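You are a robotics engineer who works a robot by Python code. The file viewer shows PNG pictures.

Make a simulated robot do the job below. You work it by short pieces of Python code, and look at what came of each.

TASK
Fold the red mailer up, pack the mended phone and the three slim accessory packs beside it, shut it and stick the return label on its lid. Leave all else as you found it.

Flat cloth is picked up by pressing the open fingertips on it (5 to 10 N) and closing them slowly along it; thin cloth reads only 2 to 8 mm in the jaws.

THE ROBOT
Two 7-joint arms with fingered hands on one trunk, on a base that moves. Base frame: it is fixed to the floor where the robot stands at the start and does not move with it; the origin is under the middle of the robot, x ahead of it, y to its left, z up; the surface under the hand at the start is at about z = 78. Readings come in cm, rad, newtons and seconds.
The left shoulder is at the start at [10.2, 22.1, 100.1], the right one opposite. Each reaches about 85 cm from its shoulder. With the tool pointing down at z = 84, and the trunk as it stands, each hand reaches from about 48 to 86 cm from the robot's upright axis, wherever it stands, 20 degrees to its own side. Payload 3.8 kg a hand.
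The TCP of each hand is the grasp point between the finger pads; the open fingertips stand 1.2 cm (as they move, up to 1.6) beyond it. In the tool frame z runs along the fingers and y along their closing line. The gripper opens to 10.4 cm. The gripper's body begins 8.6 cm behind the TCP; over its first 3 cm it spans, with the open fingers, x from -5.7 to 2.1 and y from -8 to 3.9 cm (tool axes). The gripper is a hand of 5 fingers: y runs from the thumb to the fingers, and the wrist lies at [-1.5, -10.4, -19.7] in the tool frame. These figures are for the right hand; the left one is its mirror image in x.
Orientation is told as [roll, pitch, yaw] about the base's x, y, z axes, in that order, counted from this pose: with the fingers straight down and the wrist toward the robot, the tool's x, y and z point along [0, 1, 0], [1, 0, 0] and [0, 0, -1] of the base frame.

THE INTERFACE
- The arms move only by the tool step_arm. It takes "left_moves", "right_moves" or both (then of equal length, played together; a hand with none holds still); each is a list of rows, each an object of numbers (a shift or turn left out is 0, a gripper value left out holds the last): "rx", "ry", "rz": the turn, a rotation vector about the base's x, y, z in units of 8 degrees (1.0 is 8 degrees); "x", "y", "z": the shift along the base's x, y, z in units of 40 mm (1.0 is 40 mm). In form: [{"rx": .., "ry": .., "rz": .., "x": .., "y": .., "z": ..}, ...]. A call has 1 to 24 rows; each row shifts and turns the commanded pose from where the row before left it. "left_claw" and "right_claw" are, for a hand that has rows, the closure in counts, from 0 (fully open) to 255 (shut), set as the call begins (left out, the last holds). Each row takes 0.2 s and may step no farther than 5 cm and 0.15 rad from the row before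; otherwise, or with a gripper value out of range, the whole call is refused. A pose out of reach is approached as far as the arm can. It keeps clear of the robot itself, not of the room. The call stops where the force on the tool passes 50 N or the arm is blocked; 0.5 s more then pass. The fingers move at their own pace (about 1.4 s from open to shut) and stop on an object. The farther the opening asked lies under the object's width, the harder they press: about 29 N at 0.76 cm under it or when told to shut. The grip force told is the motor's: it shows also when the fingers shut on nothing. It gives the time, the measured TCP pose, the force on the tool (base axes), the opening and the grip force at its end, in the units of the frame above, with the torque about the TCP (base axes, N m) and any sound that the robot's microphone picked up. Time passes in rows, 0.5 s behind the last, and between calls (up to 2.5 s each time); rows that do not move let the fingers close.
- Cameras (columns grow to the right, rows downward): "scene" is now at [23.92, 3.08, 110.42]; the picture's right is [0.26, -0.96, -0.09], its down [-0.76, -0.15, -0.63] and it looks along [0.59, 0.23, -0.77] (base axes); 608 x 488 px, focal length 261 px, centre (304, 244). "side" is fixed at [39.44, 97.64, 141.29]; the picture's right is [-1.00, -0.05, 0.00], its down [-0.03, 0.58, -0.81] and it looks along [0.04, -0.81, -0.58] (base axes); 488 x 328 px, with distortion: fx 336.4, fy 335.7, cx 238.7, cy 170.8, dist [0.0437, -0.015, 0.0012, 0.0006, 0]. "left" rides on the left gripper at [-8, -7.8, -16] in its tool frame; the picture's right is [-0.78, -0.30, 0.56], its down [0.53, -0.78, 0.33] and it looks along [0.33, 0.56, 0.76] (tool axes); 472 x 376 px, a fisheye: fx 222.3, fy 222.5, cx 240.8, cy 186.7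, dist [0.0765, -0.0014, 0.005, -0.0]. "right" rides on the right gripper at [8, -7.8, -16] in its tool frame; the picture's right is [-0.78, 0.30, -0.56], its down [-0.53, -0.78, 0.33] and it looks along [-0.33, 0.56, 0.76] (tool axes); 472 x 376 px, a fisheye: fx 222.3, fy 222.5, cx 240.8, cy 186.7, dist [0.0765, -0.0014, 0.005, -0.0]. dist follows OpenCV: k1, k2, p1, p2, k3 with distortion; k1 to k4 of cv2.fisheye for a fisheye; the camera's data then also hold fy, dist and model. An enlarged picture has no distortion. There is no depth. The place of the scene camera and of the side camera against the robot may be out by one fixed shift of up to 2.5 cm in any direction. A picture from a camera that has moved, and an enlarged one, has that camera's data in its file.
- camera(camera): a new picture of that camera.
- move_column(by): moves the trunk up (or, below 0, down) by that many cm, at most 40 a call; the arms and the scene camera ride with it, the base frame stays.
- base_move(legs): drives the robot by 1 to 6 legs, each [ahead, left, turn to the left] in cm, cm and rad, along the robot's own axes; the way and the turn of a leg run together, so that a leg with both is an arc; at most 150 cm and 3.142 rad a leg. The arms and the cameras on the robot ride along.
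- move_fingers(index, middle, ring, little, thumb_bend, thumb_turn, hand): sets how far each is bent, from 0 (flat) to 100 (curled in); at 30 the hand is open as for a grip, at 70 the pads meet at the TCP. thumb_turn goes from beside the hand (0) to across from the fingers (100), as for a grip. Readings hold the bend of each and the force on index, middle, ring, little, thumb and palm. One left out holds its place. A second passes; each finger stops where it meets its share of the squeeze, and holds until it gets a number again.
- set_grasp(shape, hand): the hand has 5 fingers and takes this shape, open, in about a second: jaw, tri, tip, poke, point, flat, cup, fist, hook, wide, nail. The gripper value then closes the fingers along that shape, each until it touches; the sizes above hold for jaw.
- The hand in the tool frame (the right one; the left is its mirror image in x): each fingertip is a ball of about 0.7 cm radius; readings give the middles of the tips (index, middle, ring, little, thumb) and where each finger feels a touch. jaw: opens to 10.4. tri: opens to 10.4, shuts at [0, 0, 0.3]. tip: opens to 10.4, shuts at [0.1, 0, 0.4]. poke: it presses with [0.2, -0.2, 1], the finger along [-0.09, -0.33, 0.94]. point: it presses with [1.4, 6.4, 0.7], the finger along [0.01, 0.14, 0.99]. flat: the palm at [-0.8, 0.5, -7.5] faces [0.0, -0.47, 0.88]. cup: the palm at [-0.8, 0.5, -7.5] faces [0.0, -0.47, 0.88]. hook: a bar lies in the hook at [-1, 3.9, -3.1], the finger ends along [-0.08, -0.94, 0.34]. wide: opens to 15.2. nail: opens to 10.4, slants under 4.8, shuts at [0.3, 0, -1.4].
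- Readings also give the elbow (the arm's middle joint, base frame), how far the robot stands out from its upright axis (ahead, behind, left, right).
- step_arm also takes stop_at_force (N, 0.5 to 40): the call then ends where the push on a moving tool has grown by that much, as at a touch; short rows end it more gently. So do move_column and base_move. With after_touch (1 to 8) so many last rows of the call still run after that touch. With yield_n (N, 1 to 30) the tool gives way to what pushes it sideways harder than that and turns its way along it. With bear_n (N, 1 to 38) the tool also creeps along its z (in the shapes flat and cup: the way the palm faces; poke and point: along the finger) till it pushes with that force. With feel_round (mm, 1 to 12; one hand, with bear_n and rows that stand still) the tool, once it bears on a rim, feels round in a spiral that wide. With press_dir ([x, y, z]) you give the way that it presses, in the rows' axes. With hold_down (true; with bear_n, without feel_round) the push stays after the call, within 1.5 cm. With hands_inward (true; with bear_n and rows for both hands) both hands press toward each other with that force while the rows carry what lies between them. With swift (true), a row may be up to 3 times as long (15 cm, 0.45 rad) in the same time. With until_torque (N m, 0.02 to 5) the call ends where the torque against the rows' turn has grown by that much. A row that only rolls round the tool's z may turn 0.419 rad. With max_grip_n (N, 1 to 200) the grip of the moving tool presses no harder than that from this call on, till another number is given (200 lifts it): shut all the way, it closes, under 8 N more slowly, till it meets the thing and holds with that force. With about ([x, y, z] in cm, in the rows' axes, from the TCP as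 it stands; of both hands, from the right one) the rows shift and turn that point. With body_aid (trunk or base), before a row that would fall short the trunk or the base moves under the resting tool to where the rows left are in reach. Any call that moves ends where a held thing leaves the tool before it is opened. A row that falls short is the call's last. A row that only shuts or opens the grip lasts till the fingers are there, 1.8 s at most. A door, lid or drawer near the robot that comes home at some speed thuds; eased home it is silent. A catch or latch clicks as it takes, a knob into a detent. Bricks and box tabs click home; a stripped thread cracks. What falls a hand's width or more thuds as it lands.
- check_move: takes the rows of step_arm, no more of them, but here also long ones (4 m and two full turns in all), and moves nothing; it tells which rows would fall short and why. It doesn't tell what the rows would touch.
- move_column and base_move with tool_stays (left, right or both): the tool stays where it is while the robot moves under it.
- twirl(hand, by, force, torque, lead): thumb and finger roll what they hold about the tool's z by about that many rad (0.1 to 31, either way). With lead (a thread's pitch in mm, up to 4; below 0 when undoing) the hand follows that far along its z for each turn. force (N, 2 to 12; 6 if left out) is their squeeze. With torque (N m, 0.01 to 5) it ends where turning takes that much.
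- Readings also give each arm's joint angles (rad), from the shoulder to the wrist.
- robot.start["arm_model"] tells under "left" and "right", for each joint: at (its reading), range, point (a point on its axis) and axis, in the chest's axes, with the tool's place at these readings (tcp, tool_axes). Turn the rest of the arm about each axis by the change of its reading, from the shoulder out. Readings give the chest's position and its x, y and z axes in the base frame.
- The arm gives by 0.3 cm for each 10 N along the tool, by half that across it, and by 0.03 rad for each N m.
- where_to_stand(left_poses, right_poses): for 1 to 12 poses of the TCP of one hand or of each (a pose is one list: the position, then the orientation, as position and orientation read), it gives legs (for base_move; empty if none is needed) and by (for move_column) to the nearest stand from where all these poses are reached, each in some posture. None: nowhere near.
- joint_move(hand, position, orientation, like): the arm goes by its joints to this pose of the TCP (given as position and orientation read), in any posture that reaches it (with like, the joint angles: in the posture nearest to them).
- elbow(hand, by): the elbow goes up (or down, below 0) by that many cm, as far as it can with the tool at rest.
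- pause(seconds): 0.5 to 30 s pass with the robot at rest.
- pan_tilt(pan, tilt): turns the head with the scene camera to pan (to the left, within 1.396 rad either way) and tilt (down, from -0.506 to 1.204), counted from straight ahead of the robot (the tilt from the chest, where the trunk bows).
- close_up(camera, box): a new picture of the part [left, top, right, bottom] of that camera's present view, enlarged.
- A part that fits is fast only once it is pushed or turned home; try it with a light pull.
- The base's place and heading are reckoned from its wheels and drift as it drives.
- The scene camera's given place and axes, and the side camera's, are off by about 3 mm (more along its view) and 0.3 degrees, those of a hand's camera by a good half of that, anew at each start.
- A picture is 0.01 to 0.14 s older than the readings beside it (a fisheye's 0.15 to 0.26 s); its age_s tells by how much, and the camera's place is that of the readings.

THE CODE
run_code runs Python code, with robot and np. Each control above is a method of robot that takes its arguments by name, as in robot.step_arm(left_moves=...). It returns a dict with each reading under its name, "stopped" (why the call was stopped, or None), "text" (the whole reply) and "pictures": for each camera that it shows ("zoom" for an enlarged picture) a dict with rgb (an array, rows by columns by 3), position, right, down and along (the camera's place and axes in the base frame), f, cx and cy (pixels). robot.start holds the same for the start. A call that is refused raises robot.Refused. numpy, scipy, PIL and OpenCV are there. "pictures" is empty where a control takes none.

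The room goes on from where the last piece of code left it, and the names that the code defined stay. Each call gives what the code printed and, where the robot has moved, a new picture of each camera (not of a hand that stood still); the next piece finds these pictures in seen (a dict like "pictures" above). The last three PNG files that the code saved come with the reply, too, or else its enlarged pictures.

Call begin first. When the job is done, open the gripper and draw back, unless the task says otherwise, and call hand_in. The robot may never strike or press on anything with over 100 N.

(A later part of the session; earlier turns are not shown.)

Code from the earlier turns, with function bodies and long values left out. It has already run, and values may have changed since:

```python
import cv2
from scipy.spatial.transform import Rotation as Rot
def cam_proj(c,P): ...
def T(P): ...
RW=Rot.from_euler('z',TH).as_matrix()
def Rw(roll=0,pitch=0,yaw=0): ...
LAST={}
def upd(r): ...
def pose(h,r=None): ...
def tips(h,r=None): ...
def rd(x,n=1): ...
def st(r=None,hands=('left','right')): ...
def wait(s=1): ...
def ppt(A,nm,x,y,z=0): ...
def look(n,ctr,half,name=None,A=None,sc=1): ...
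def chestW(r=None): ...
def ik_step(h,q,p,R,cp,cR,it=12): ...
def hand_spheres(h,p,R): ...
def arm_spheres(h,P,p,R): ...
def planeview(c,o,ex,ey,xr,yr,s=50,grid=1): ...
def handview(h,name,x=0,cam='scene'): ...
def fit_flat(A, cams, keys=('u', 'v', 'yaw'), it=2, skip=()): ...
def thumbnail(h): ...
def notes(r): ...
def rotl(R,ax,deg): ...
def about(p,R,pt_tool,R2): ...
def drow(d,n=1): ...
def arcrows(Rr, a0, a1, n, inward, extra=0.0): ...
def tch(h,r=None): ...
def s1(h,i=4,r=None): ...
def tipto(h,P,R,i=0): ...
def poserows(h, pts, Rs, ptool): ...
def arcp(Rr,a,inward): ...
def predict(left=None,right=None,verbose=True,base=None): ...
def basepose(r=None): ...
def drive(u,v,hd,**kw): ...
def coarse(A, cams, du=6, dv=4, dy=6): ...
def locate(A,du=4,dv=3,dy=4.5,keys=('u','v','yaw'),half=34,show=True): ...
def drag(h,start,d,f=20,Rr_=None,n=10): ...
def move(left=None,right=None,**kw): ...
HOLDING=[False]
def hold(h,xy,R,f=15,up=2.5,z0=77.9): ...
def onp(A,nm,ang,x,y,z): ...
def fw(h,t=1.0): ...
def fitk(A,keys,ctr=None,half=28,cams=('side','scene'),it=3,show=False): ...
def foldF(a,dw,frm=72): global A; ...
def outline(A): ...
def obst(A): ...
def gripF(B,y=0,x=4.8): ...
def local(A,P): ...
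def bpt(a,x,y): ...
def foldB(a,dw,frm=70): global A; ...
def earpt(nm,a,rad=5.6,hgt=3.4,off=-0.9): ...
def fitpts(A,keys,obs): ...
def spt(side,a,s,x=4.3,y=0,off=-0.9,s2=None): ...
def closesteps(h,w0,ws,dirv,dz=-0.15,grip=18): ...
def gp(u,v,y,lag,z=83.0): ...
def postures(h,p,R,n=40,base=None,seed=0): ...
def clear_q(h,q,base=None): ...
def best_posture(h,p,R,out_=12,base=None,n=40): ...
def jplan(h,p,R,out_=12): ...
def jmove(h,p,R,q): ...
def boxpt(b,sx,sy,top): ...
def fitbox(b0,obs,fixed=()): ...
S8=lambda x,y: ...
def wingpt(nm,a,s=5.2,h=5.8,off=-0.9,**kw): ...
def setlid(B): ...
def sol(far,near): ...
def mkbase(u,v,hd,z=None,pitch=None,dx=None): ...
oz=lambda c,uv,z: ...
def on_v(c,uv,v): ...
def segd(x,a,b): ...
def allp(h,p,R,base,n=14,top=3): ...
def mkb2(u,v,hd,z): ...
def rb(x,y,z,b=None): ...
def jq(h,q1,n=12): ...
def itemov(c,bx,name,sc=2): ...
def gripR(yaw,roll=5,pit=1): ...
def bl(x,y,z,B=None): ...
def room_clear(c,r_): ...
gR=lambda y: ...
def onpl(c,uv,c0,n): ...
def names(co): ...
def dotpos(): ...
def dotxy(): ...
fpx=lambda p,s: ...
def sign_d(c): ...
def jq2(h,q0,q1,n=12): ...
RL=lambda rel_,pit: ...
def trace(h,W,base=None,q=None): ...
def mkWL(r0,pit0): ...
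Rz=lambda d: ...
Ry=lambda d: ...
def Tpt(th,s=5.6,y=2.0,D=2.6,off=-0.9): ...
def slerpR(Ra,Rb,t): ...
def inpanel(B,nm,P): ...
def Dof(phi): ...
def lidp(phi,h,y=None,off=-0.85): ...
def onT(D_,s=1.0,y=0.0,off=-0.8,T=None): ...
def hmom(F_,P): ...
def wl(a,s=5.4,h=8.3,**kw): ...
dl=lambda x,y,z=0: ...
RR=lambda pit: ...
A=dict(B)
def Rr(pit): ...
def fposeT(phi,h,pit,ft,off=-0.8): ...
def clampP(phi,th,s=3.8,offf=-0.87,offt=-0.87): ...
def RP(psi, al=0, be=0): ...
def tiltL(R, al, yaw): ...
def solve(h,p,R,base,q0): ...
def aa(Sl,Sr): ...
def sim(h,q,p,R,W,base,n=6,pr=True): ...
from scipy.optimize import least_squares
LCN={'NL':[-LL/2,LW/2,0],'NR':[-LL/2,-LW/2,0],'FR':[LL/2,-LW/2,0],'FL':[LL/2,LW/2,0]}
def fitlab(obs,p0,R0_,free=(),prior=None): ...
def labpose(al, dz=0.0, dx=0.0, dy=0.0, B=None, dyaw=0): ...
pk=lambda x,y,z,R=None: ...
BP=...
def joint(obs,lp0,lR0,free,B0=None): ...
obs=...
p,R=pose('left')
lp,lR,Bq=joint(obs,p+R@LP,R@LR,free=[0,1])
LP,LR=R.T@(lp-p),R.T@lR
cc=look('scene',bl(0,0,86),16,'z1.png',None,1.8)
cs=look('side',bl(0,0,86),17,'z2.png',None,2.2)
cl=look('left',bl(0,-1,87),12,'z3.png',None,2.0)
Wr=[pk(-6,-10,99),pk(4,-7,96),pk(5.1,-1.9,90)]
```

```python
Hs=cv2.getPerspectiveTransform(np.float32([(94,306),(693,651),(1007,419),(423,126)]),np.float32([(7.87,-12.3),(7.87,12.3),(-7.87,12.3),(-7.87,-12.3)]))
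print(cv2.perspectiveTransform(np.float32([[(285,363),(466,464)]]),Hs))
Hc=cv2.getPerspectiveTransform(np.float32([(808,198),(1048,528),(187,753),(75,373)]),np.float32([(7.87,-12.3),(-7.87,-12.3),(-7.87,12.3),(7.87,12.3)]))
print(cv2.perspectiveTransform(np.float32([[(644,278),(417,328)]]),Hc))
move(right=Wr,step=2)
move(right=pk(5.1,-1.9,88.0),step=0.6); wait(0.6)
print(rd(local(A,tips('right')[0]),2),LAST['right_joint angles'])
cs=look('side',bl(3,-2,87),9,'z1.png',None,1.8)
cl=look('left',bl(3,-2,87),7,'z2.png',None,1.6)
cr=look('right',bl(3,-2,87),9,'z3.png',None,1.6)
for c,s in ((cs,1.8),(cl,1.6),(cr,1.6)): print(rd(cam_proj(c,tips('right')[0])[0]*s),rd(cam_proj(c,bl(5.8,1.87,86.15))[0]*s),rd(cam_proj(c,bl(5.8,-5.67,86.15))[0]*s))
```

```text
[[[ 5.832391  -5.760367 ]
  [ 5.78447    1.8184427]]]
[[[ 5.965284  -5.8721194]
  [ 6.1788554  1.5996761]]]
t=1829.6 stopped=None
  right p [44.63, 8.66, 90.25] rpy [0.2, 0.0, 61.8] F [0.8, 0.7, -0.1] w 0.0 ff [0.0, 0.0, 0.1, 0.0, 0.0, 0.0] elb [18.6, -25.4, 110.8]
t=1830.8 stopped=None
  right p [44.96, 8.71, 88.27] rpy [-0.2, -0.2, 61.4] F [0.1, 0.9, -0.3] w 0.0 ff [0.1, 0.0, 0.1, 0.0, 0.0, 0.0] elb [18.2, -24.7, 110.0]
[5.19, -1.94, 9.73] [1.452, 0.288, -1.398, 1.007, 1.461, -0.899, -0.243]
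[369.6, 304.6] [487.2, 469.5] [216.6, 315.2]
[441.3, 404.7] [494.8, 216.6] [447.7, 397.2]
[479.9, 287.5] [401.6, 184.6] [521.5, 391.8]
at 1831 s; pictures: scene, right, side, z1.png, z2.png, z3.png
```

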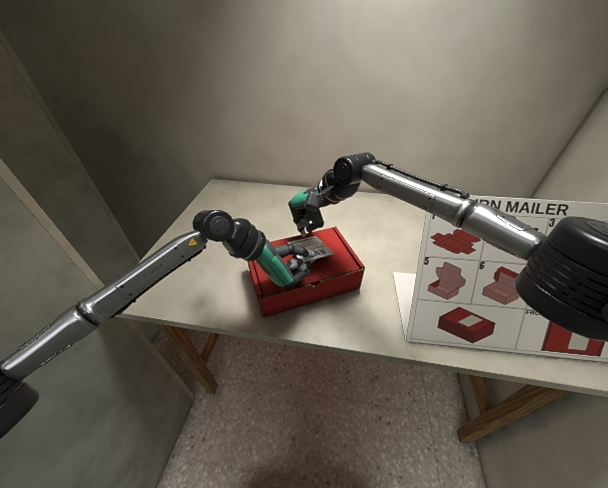

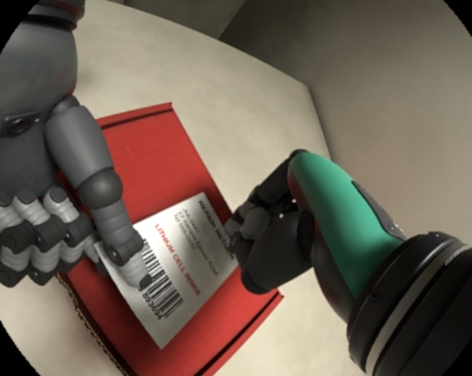

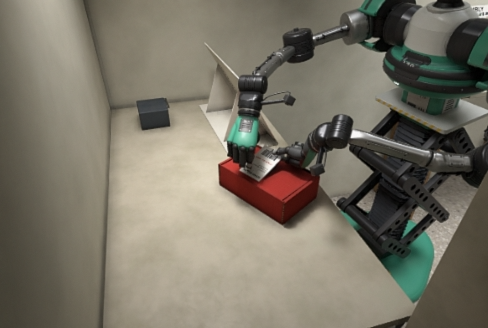

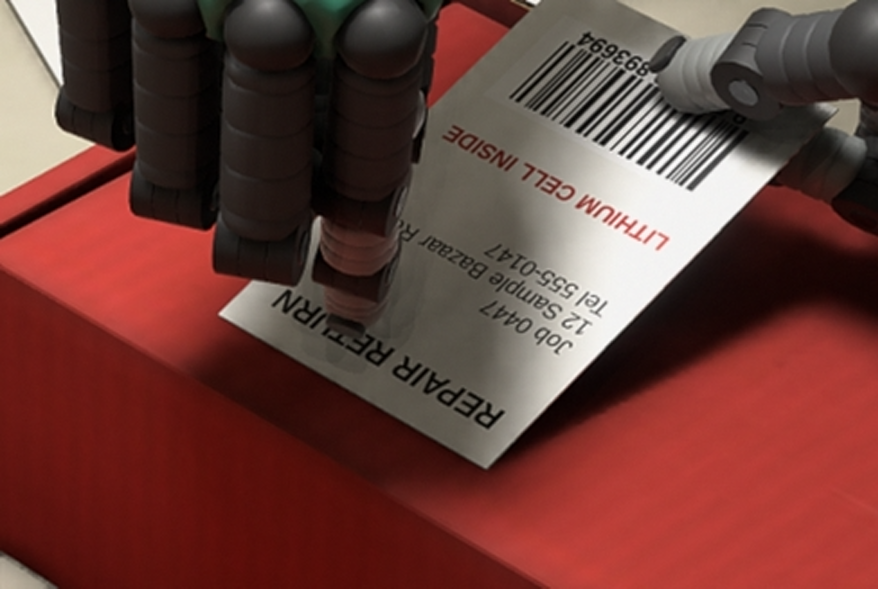

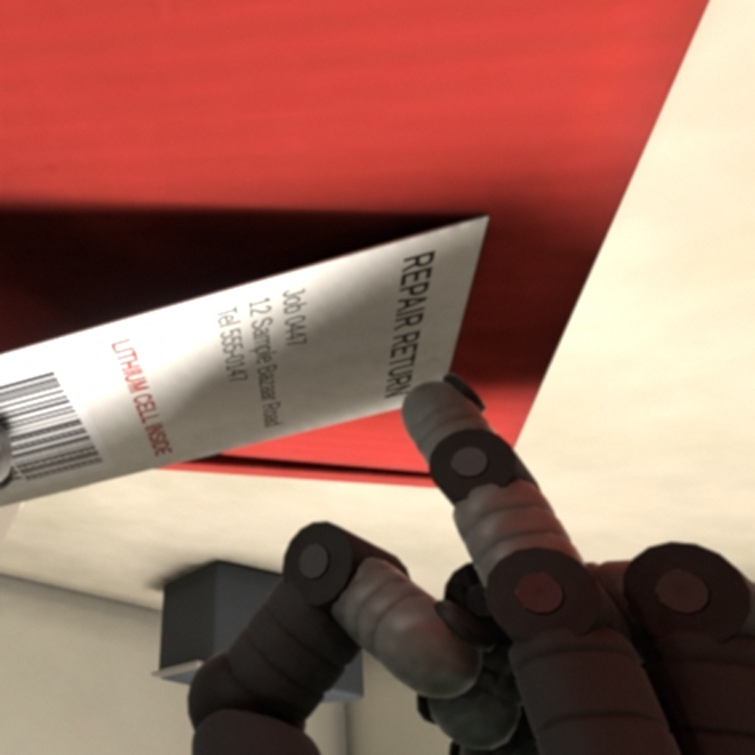

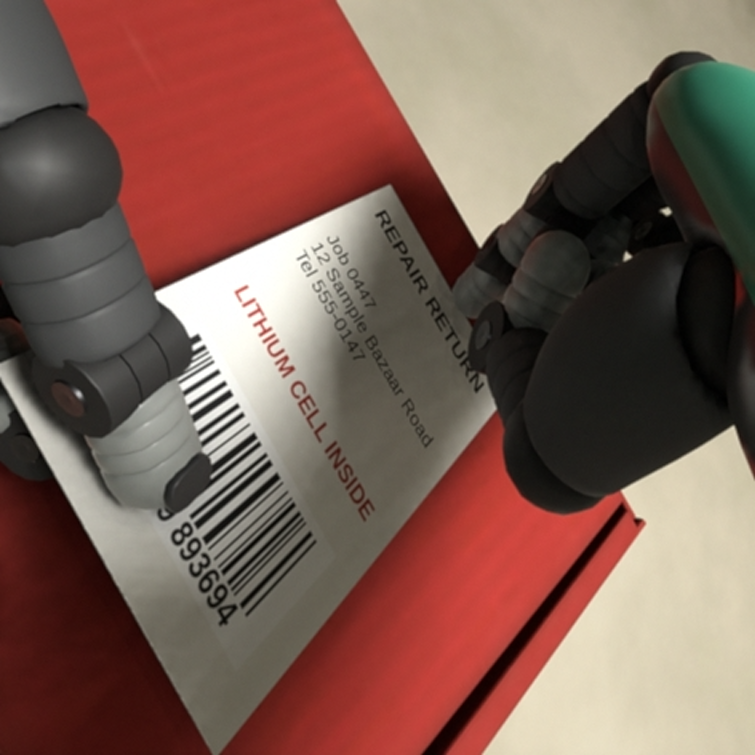

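```python
move(right=pk(4.8,-1.9,87.7),step=0.3)
r=move(right=pk(4.8,-1.9,86.8),step=0.12,stop_at_force=1.5)
r=upd(robot.step_arm(right_moves=[{}]*6,bear_n=3,hold_down=True,press_dir=[0,0,-1])); st(r); notes(r)
print(rd(local(A,tips('right')[0]),2),tch('right'))
print({k:v for k,v in LAST.items() if k.startswith('left') and ('bend' in k or 'finger' in k)})
cs=look('side',bl(0,-1,87),11,'z1.png',None,1.8)
cl=look('left',bl(0,-1,87),10,'z2.png',None,1.6)
```

```text
t=1832.2 stopped=None
  right p [44.56, 8.63, 88.08] rpy [0.1, 0.2, 61.5] F [0.9, 0.0, 0.1] w 0.0 ff [0.0, 0.1, 0.1, 0.0, 0.0, 0.1] elb [18.0, -25.2, 109.8]
t=1834.3 stopped=stopped in row 8 (right hand): the force on the tool changed by as much as was asked; the commanded pose now lies on the row's line, as far along as the tool got
  right p [44.7, 8.4, 87.3] rpy [-0.1, 0.1, 61.7] F [0.1, -0.6, 0.4] w 0.0 ff [0.4, 0.0, 0.0, 0.1, 0.0, 0.1] elb [18.1, -24.9, 109.5]
t=1836.0 stopped=None
  left p [36.01, 5.57, 89.28] rpy [64.9, 61.5, -160.3] F [-0.5, -0.8, -0.3] w 0.0 ff [8.4, 0.1, 0.0, 0.0, 8.2, 0.1] elb [-1.8, 36.5, 99.1]
  right p [44.66, 8.44, 87.27] rpy [-0.1, 0.0, 61.7] F [-0.5, 0.7, 3.1] w 0.0 ff [2.9, 0.0, 0.0, 0.0, 0.0, 0.0] elb [18.3, -25.0, 109.2]
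[4.76, -2.01, 8.72] [(0, [0.46, 0.4, 1.05])]
{'left_bend': [70.0, 100.0, 100.0, 100.0, 71.0, 100.0], 'left_finger forces': [8.4, 0.1, 0.0, 0.0, 8.2, 0.1], 'left_fingertips': [[-0.21, 0.39, 0.39], [0.9, -0.21, -5.82], [2.44, -0.41, -6.58], [3.66, -0.48, -7.06], [-0.04, -0.55, 0.23]]}
at 1836 s; pictures: scene, right, side, z1.png, z2.png
```

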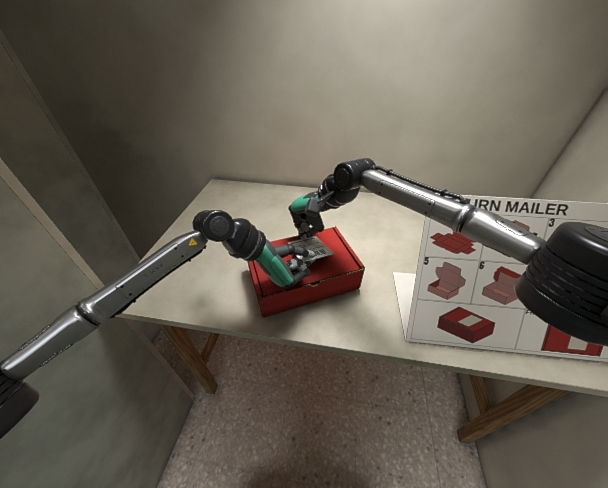

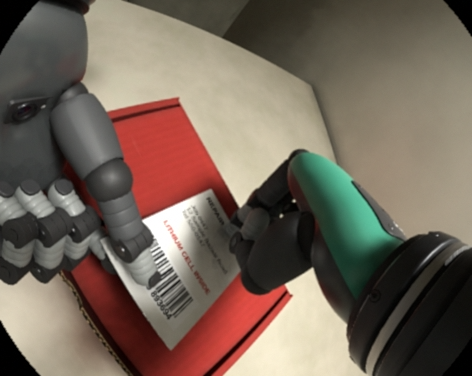

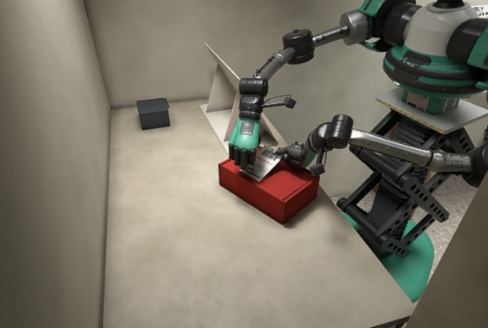

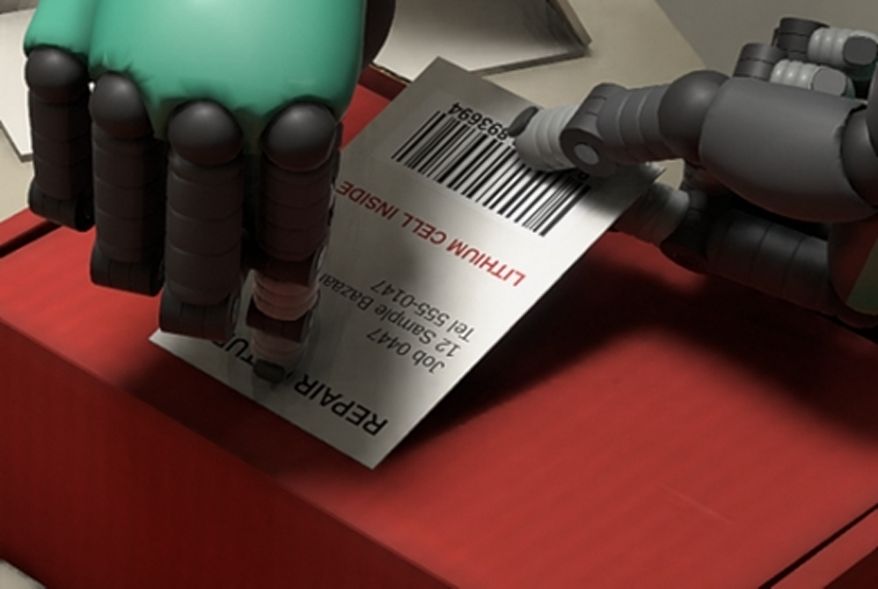

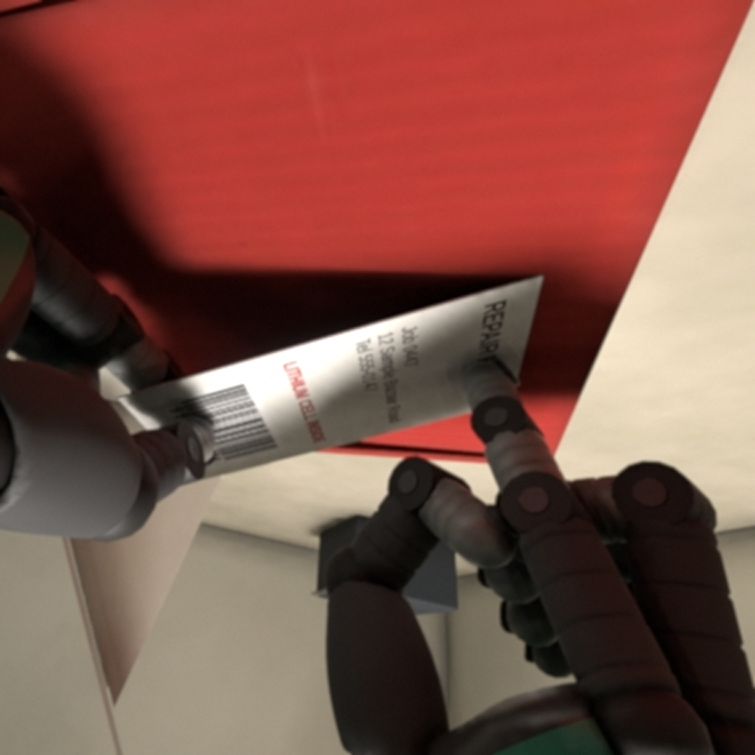

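```python
HOLDING[0]=False
r=upd(robot.move_fingers(hand='left',thumb_bend=58)); st(r); notes(r); print(LAST['left_fingertips'],LAST['left_bend'])
wait(0.5)
cs=look('side',bl(0,-1,87),11,'z1.png',None,1.8)
cl=look('left',bl(0,-1,87),10,'z2.png',None,1.6)
```

```text
t=1837.2 stopped=None
  left p [36.02, 5.59, 89.28] rpy [64.9, 61.5, -160.1] F [0.5, 0.2, 0.4] w 1.37 ff [0.2, 0.1, 0.1, 0.1, 0.0, 0.0] elb [-1.8, 36.5, 99.1]
  right p [44.64, 8.59, 87.15] rpy [-0.1, 0.0, 61.7] F [1.7, 1.2, 3.0] w 0.0 ff [2.5, 0.0, 0.0, 0.0, 0.0, 0.1] elb [18.3, -25.0, 109.2]
[[-0.21, 0.39, 0.39], [0.9, -0.21, -5.82], [2.44, -0.41, -6.58], [3.58, -0.45, -7.11], [0.14, -2.52, 0.29]] [69.0, 100.0, 100.0, 100.0, 58.0, 100.0]
at 1838 s; pictures: scene, left, side, z1.png, z2.png
```

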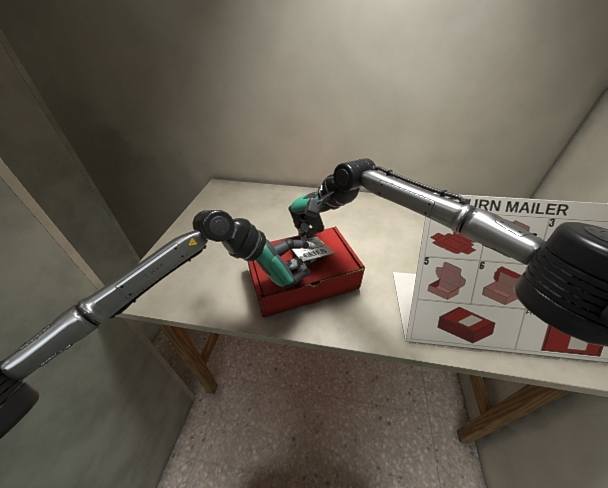

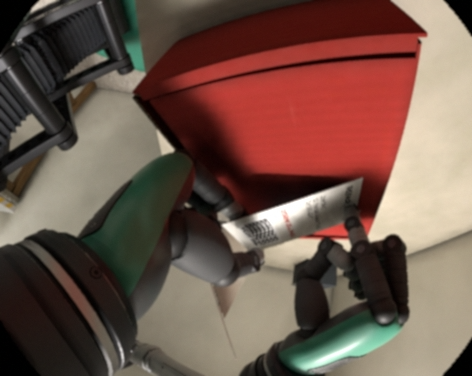

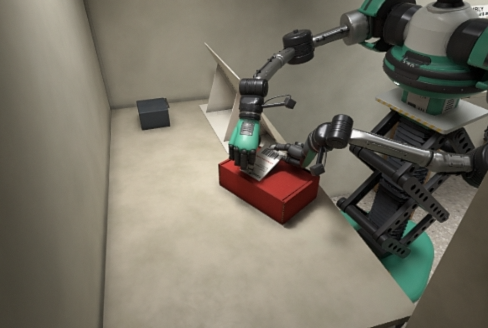

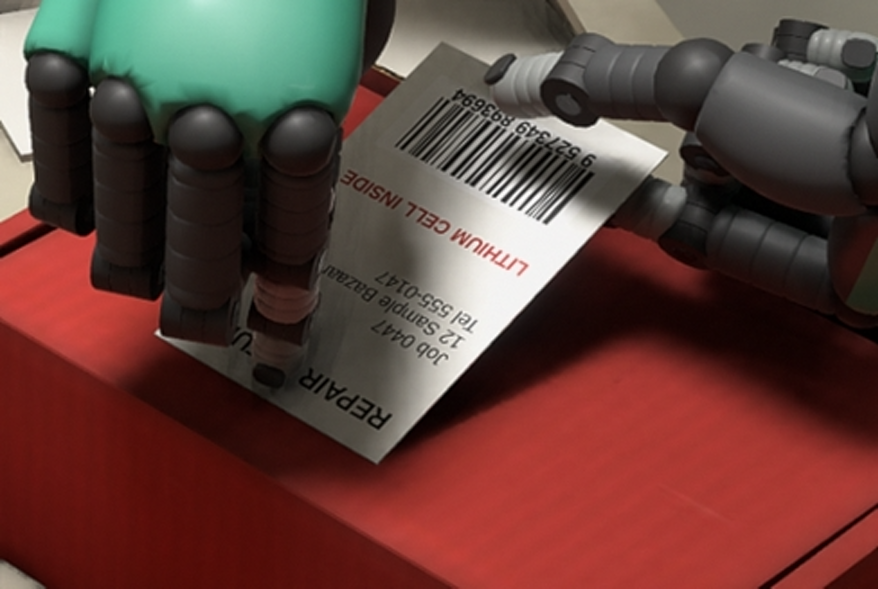

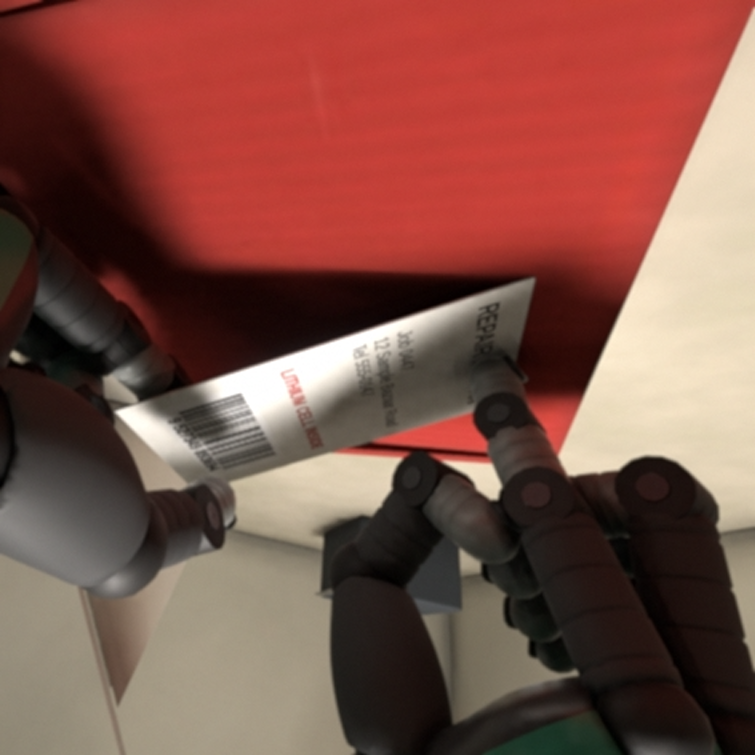

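```python
p,R=pose('left')
r=move(left=[(p+dl(-1.5,0,0.3),R),(p+dl(-3.8,0.3,1.2),R)],step=0.35,guard=False); st()
wait(0.5)
cs=look('side',bl(0,-1,87),11,'z1.png',None,1.8)
cl=look('left',bl(0,-1,86),10,'z2.png',None,1.6)
cr=look('right',bl(0,-2,86),10,'z3.png',None,1.6)
```

```text
t=1840.7 stopped=None
  left p [32.39, 3.97, 90.42] rpy [64.8, 61.5, -160.3] F [-0.4, 0.3, 0.1] w 1.36 ff [0.1, 0.0, 0.0, 0.1, 0.0, 0.1] elb [-3.3, 37.4, 99.3]
t=1840.7 stopped=None
  left p [32.39, 3.97, 90.42] rpy [64.8, 61.5, -160.3] F [-0.4, 0.3, 0.1] w 1.36 ff [0.1, 0.0, 0.0, 0.1, 0.0, 0.1] elb [-3.3, 37.4, 99.3]
  right p [44.63, 8.54, 87.07] rpy [-0.1, 0.0, 61.7] F [0.0, 0.7, 2.4] w 0.0 ff [2.5, 0.0, 0.0, 0.0, 0.0, 0.0] elb [18.1, -24.9, 109.3]
at 1841 s; pictures: scene, left, side, z1.png, z2.png, z3.png
```

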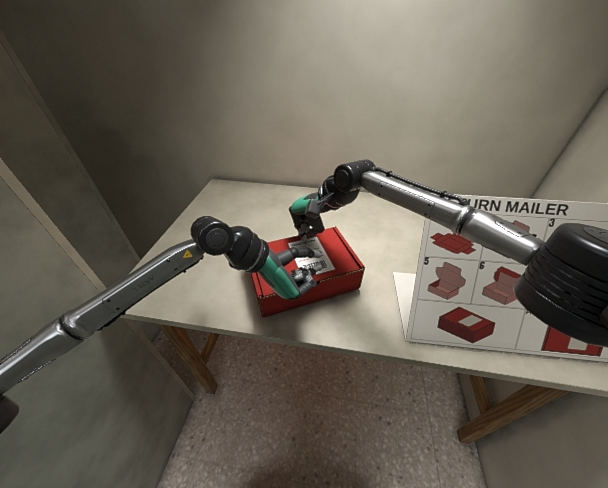

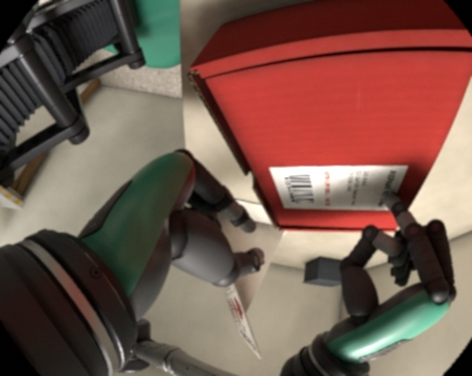

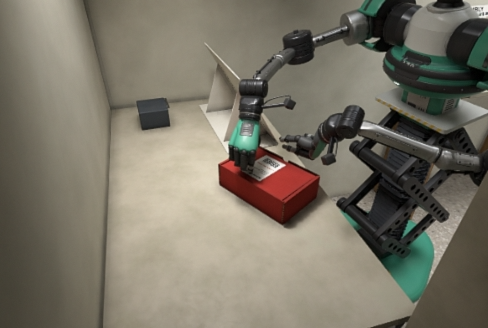

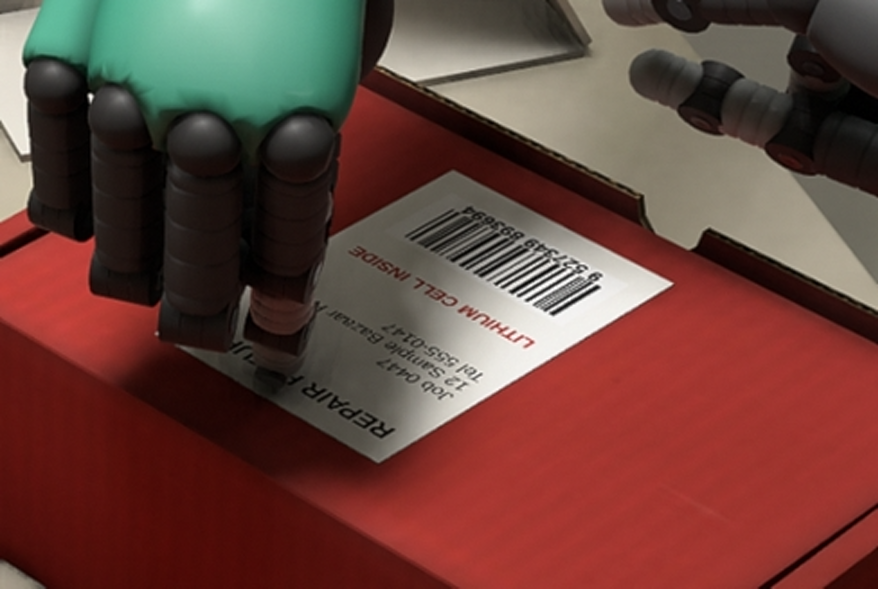

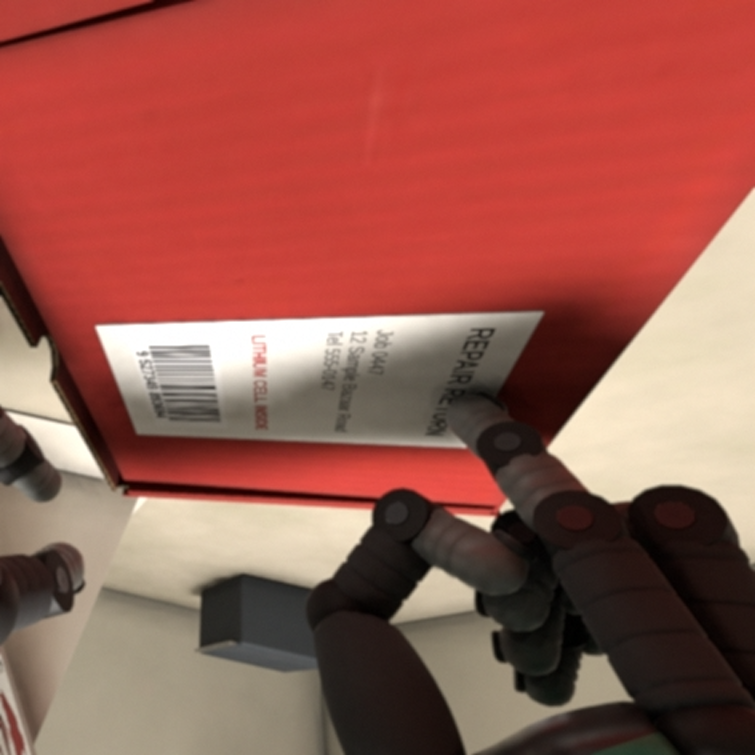

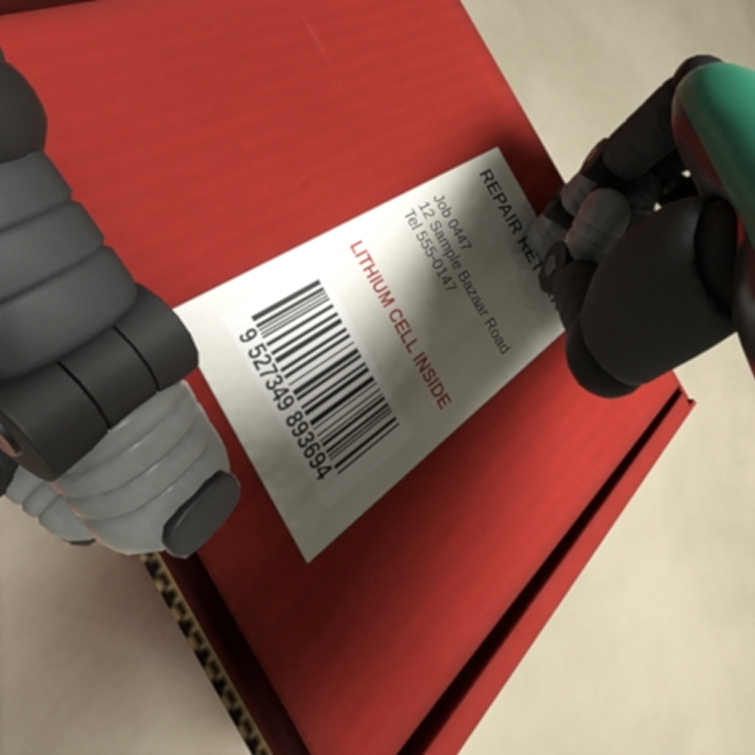

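```python
p,R=pose('left')
Wl=[(p+[0,0,5],R),(np.array([42,24,99.]),RP(-15)),(np.array([48,30,100.]),RP(0))]
sim('left',np.array(LAST['left_joint angles']),p,R,Wl,chestW())
res,dm=predict(left=Wl)
```

```text
[32.4, 4.0, 95.4] e0.00 elb [-2.0, 38.0, 101.0] wr [23.0, 19.0, 109.0] [0.9, 0.6, -0.8, 1.9, -1.7, 1.2, 0.1] {'part': 7.6, 'lid': 4.5}
[42.0, 24.0, 99.0] e0.00 elb [-6.0, 42.0, 103.0] wr [23.0, 28.0, 109.0] [0.9, 0.9, -0.8, 1.8, -2.3, 0.9, 0.4] {'part': 3.3}
[48.0, 30.0, 100.0] e0.00 elb [-2.0, 39.0, 103.0] wr [28.0, 28.0, 110.0] [1.0, 0.7, -0.8, 1.6, -2.5, 1.0, 0.5] {'part': 3.7}
 pred left err 0.000 q [1.01, 0.69, -0.78, 1.58, -2.5, 1.01, 0.49] elb [-1.9, 39.4, 102.9] {'part': 3.3, 'lid': 6.1}
 pred arm-arm 3.7
at 1841 s; pictures: none, as the robot has not moved
```

```python
r=upd(robot.step_arm(right_moves=[{}]*12,bear_n=8,press_dir=[0,0,-1])); st(r,('right',)); notes(r); print(r['text'][-300:])
move(right=[pk(4.8,-1.9,89.5)],step=0.7); move(right=[pk(5,-8,97)],step=1.5)
p,R=pose('left')
Wl=[(p+[0,0,5],R),(np.array([41,17,97.]),RP(-35)),(np.array([52,24,98.]),RP(-18))]
sim('left',np.array(LAST['left_joint angles']),p,R,Wl,chestW())
res,dm=predict(left=Wl)
```

```text
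t=1844.1 stopped=None
  right p [44.67, 8.52, 86.93] rpy [-0.1, -0.2, 61.8] F [0.4, -0.7, 6.4] w 0.0 ff [7.0, 0.0, 0.0, 0.1, 0.0, 0.0] elb [18.0, -24.6, 109.2]
f: [1.92, -0.524]
trunk travel left (down, up): [-24.1, 21.6]
robot x, y, heading: [-16.68, -9.23, 0.509]
stands out: [70.8, 37.7, 45.3, 36.4]
chest position: [-16.21, -9.07, 116.81]
chest axes: [[0.8655, 0.4857, -0.1223], [-0.4893, 0.8721, 0.0], [0.1067, 0.0598, 0.9925]]
head pan, tilt: [0.0, 0.62]
t=1845.4 stopped=None
  right p [44.61, 8.69, 89.37] rpy [-0.1, -0.1, 61.8] F [0.1, 0.5, 0.5] w 0.0 ff [0.0, 0.0, 0.0, 0.0, 0.1, 0.0] elb [18.2, -25.0, 110.3]
t=1847.2 stopped=None
  right p [47.59, 3.42, 97.2] rpy [0.4, 0.4, 61.8] F [-0.1, 0.6, -0.4] w 0.0 ff [0.1, 0.0, 0.0, 0.1, 0.0, 0.1] elb [18.7, -27.2, 113.1]
[32.5, 3.9, 95.5] e0.00 elb [-2.0, 38.0, 101.0] wr [23.0, 19.0, 109.0] [0.9, 0.6, -0.8, 1.8, -1.7, 1.2, 0.1] {'part': 7.7, 'lid': 4.6}
[41.0, 17.0, 97.0] e0.00 elb [-5.0, 41.0, 102.0] wr [24.0, 27.0, 107.0] [0.9, 0.8, -0.8, 1.8, -2.0, 0.9, -0.1] {'part': 4.5, 'lid': 7.9}
[52.0, 24.0, 98.0] e0.00 elb [1.0, 37.0, 103.0] wr [33.0, 29.0, 108.0] [1.1, 0.6, -0.8, 1.3, -2.2, 0.9, 0.0] {'part': 5.1}
 pred left err 0.000 q [1.08, 0.55, -0.81, 1.32, -2.19, 0.86, 0.01] elb [1.3, 36.5, 103.0] {'part': 4.5, 'lid': 6.1}
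 pred arm-arm 13.0
at 1847 s; pictures: scene, right, side
```

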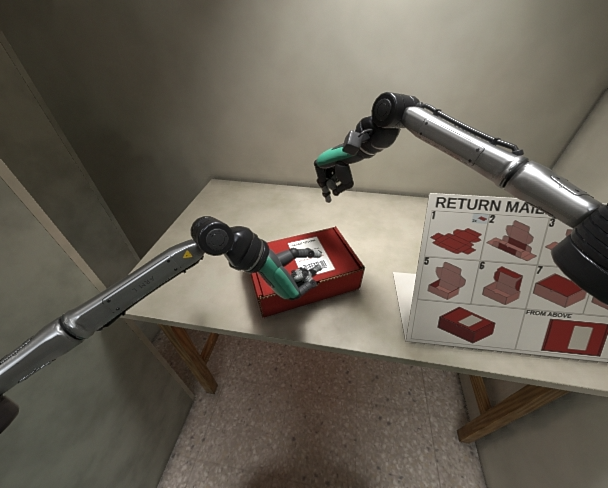

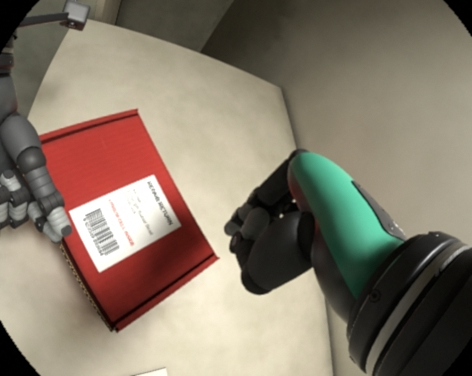

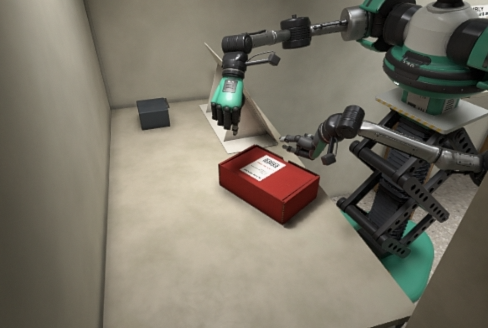

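```python
p,R=pose('left')
move(left=[(p+[0,0,5],R),(np.array([42,14,97.]),RP(-38))],step=1.5,rstep=0.06)
move(left=[(np.array([53,24,98.]),RP(-20))],step=1.5,rstep=0.06)
def press(x,y,f=9,n=8):
    zt=86.2-(7.77-x)*0.035+0.75
    move(right=pk(x,y,zt+1.6),step=1.8,quiet=True)
    move(right=pk(x,y,zt+0.35),step=0.6,quiet=True)
    r=upd(robot.step_arm(right_moves=[{}]*n,bear_n=f,press_dir=[0,0,-1])); notes(r)
    print((x,y),'tip',rd(local(A,tips('right')[0]),2),'F',rd(RW.T@r['right_ft_force']),r['right_finger forces'][0],r['stopped'])
    move(right=pk(x,y,zt+1.6),step=0.8,quiet=True)
move(right=pk(0,-1.9,92),step=2)
press(0,-1.9,10,12)
for x,y in [(-4.6,-1.9),(-4.7,0.8),(-4.7,-4.7)]: press(x,y,9,10)
move(right=pk(0,-8,95),step=2)
cs=look('side',bl(0,-1,86),13,'z1.png',None,1.8)
```

```text
t=1850.5 stopped=None
  left p [41.92, 13.83, 97.0] rpy [83.4, 89.7, -134.6] F [0.4, -1.1, 1.0] w 1.46 ff [0.0, 0.0, 0.0, 0.0, 0.0, 0.0] elb [-3.4, 39.6, 101.3]
t=1853.1 stopped=None
  left p [53.13, 23.96, 98.04] rpy [-116.1, 89.6, 43.9] F [0.0, 0.1, 0.5] w 1.46 ff [0.1, 0.0, 0.0, 0.0, 0.0, 0.0] elb [2.3, 35.8, 103.2]
t=1854.5 stopped=None
  right p [40.38, 6.23, 92.45] rpy [-0.2, -0.1, 61.3] F [-0.8, 0.4, 0.4] w 0.0 ff [0.0, 0.0, 0.1, 0.0, 0.0, 0.1] elb [18.2, -30.6, 111.3]
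(0, -1.9) tip [-0.21, -1.91, 8.28] F [0.6, -0.4, 10.7] 11.4 None
(-4.6, -1.9) tip [-4.37, -1.78, 8.08] F [0.3, -1.8, 10.0] 9.6 None
(-4.7, 0.8) tip [-4.97, 0.79, 8.14] F [1.3, 0.4, 11.4] 10.8 None
(-4.7, -4.7) tip [-4.42, -4.43, 8.19] F [0.6, 0.4, 11.0] 9.7 None
t=1877.9 stopped=None
  right p [43.41, 1.03, 95.17] rpy [-0.1, 0.1, 61.2] F [-0.3, 0.3, 0.6] w 0.0 ff [0.1, 0.0, 0.0, 0.0, 0.0, 0.0] elb [17.3, -32.7, 111.4]
at 1878 s; pictures: scene, right, left, side, z1.png
```

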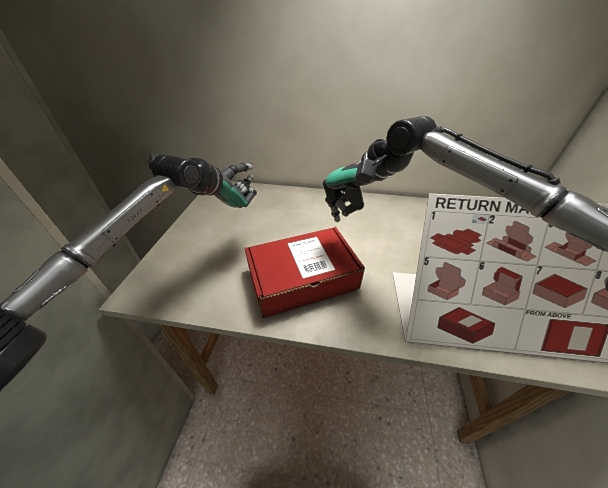

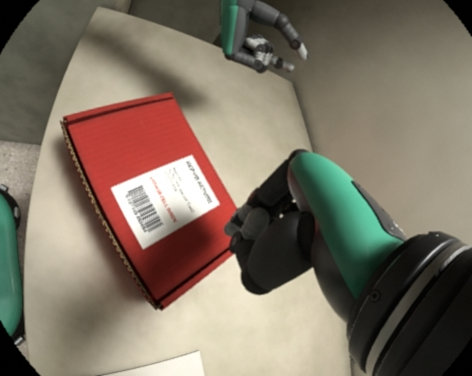

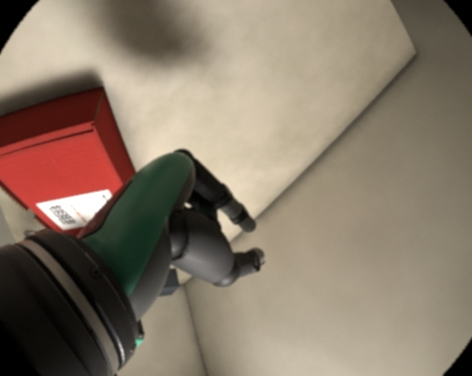

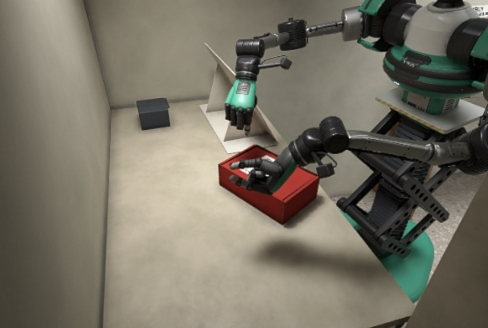

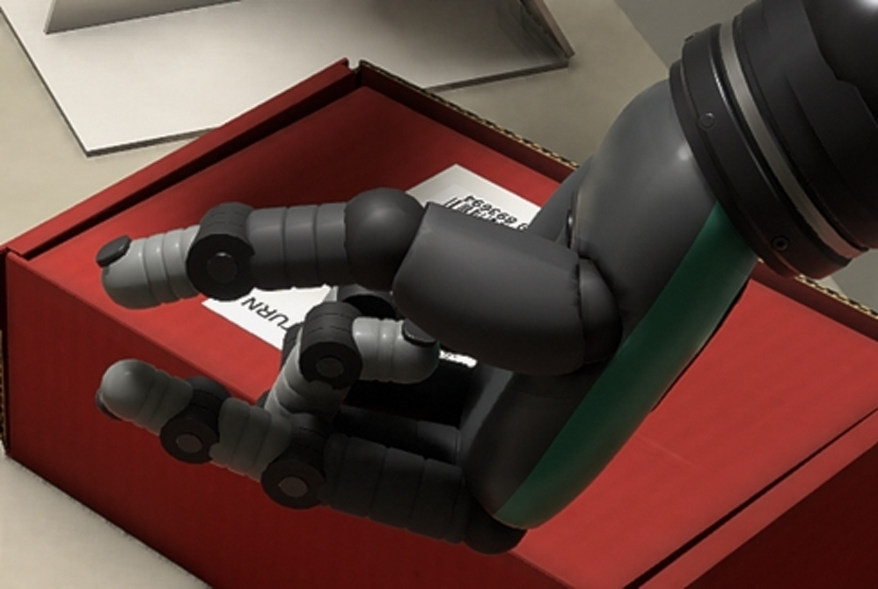

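```python
move(right=pk(0,-4.7,90),step=2,quiet=True)
for x,y in [(0,-4.7),(-2.3,-1.9),(0,0.9),(2.3,-1.9),(4.6,0.8),(4.6,-1.9),(4.6,-4.7)]: press(x,y,9,10)
move(right=pk(3,-9,96),step=2)
cc=look('scene',bl(0,0,85),16,'z1.png',None,1.8)
cr=look('right',bl(0,0,86),15,'z2.png',None,2.0)
```

```text
(0, -4.7) tip [-0.07, -4.55, 8.42] F [0.2, -0.2, 9.7] 9.9 None
(-2.3, -1.9) tip [-2.04, -1.87, 8.35] F [-0.1, -0.9, 10.5] 10.3 None
(0, 0.9) tip [-0.1, 0.97, 8.43] F [-0.6, -0.9, 9.6] 10.2 None
(2.3, -1.9) tip [2.14, -2.02, 8.37] F [1.6, -1.8, 9.1] 8.1 None
(4.6, 0.8) tip [4.64, 0.97, 8.39] F [0.8, -0.8, 8.4] 9.2 None
(4.6, -1.9) tip [4.6, -1.83, 8.46] F [1.3, 0.6, 10.1] 9.7 None
(4.6, -4.7) tip [4.58, -4.7, 8.58] F [1.8, 0.3, 7.5] 7.6 None
t=1917.9 stopped=None
  right p [46.61, 1.59, 95.96] rpy [-0.1, -0.3, 61.7] F [-0.0, 0.2, -0.4] w 0.0 ff [0.0, 0.0, 0.0, 0.0, 0.1, 0.0] elb [17.8, -29.0, 110.1]
at 1918 s; pictures: scene, right, side, z1.png, z2.png
```

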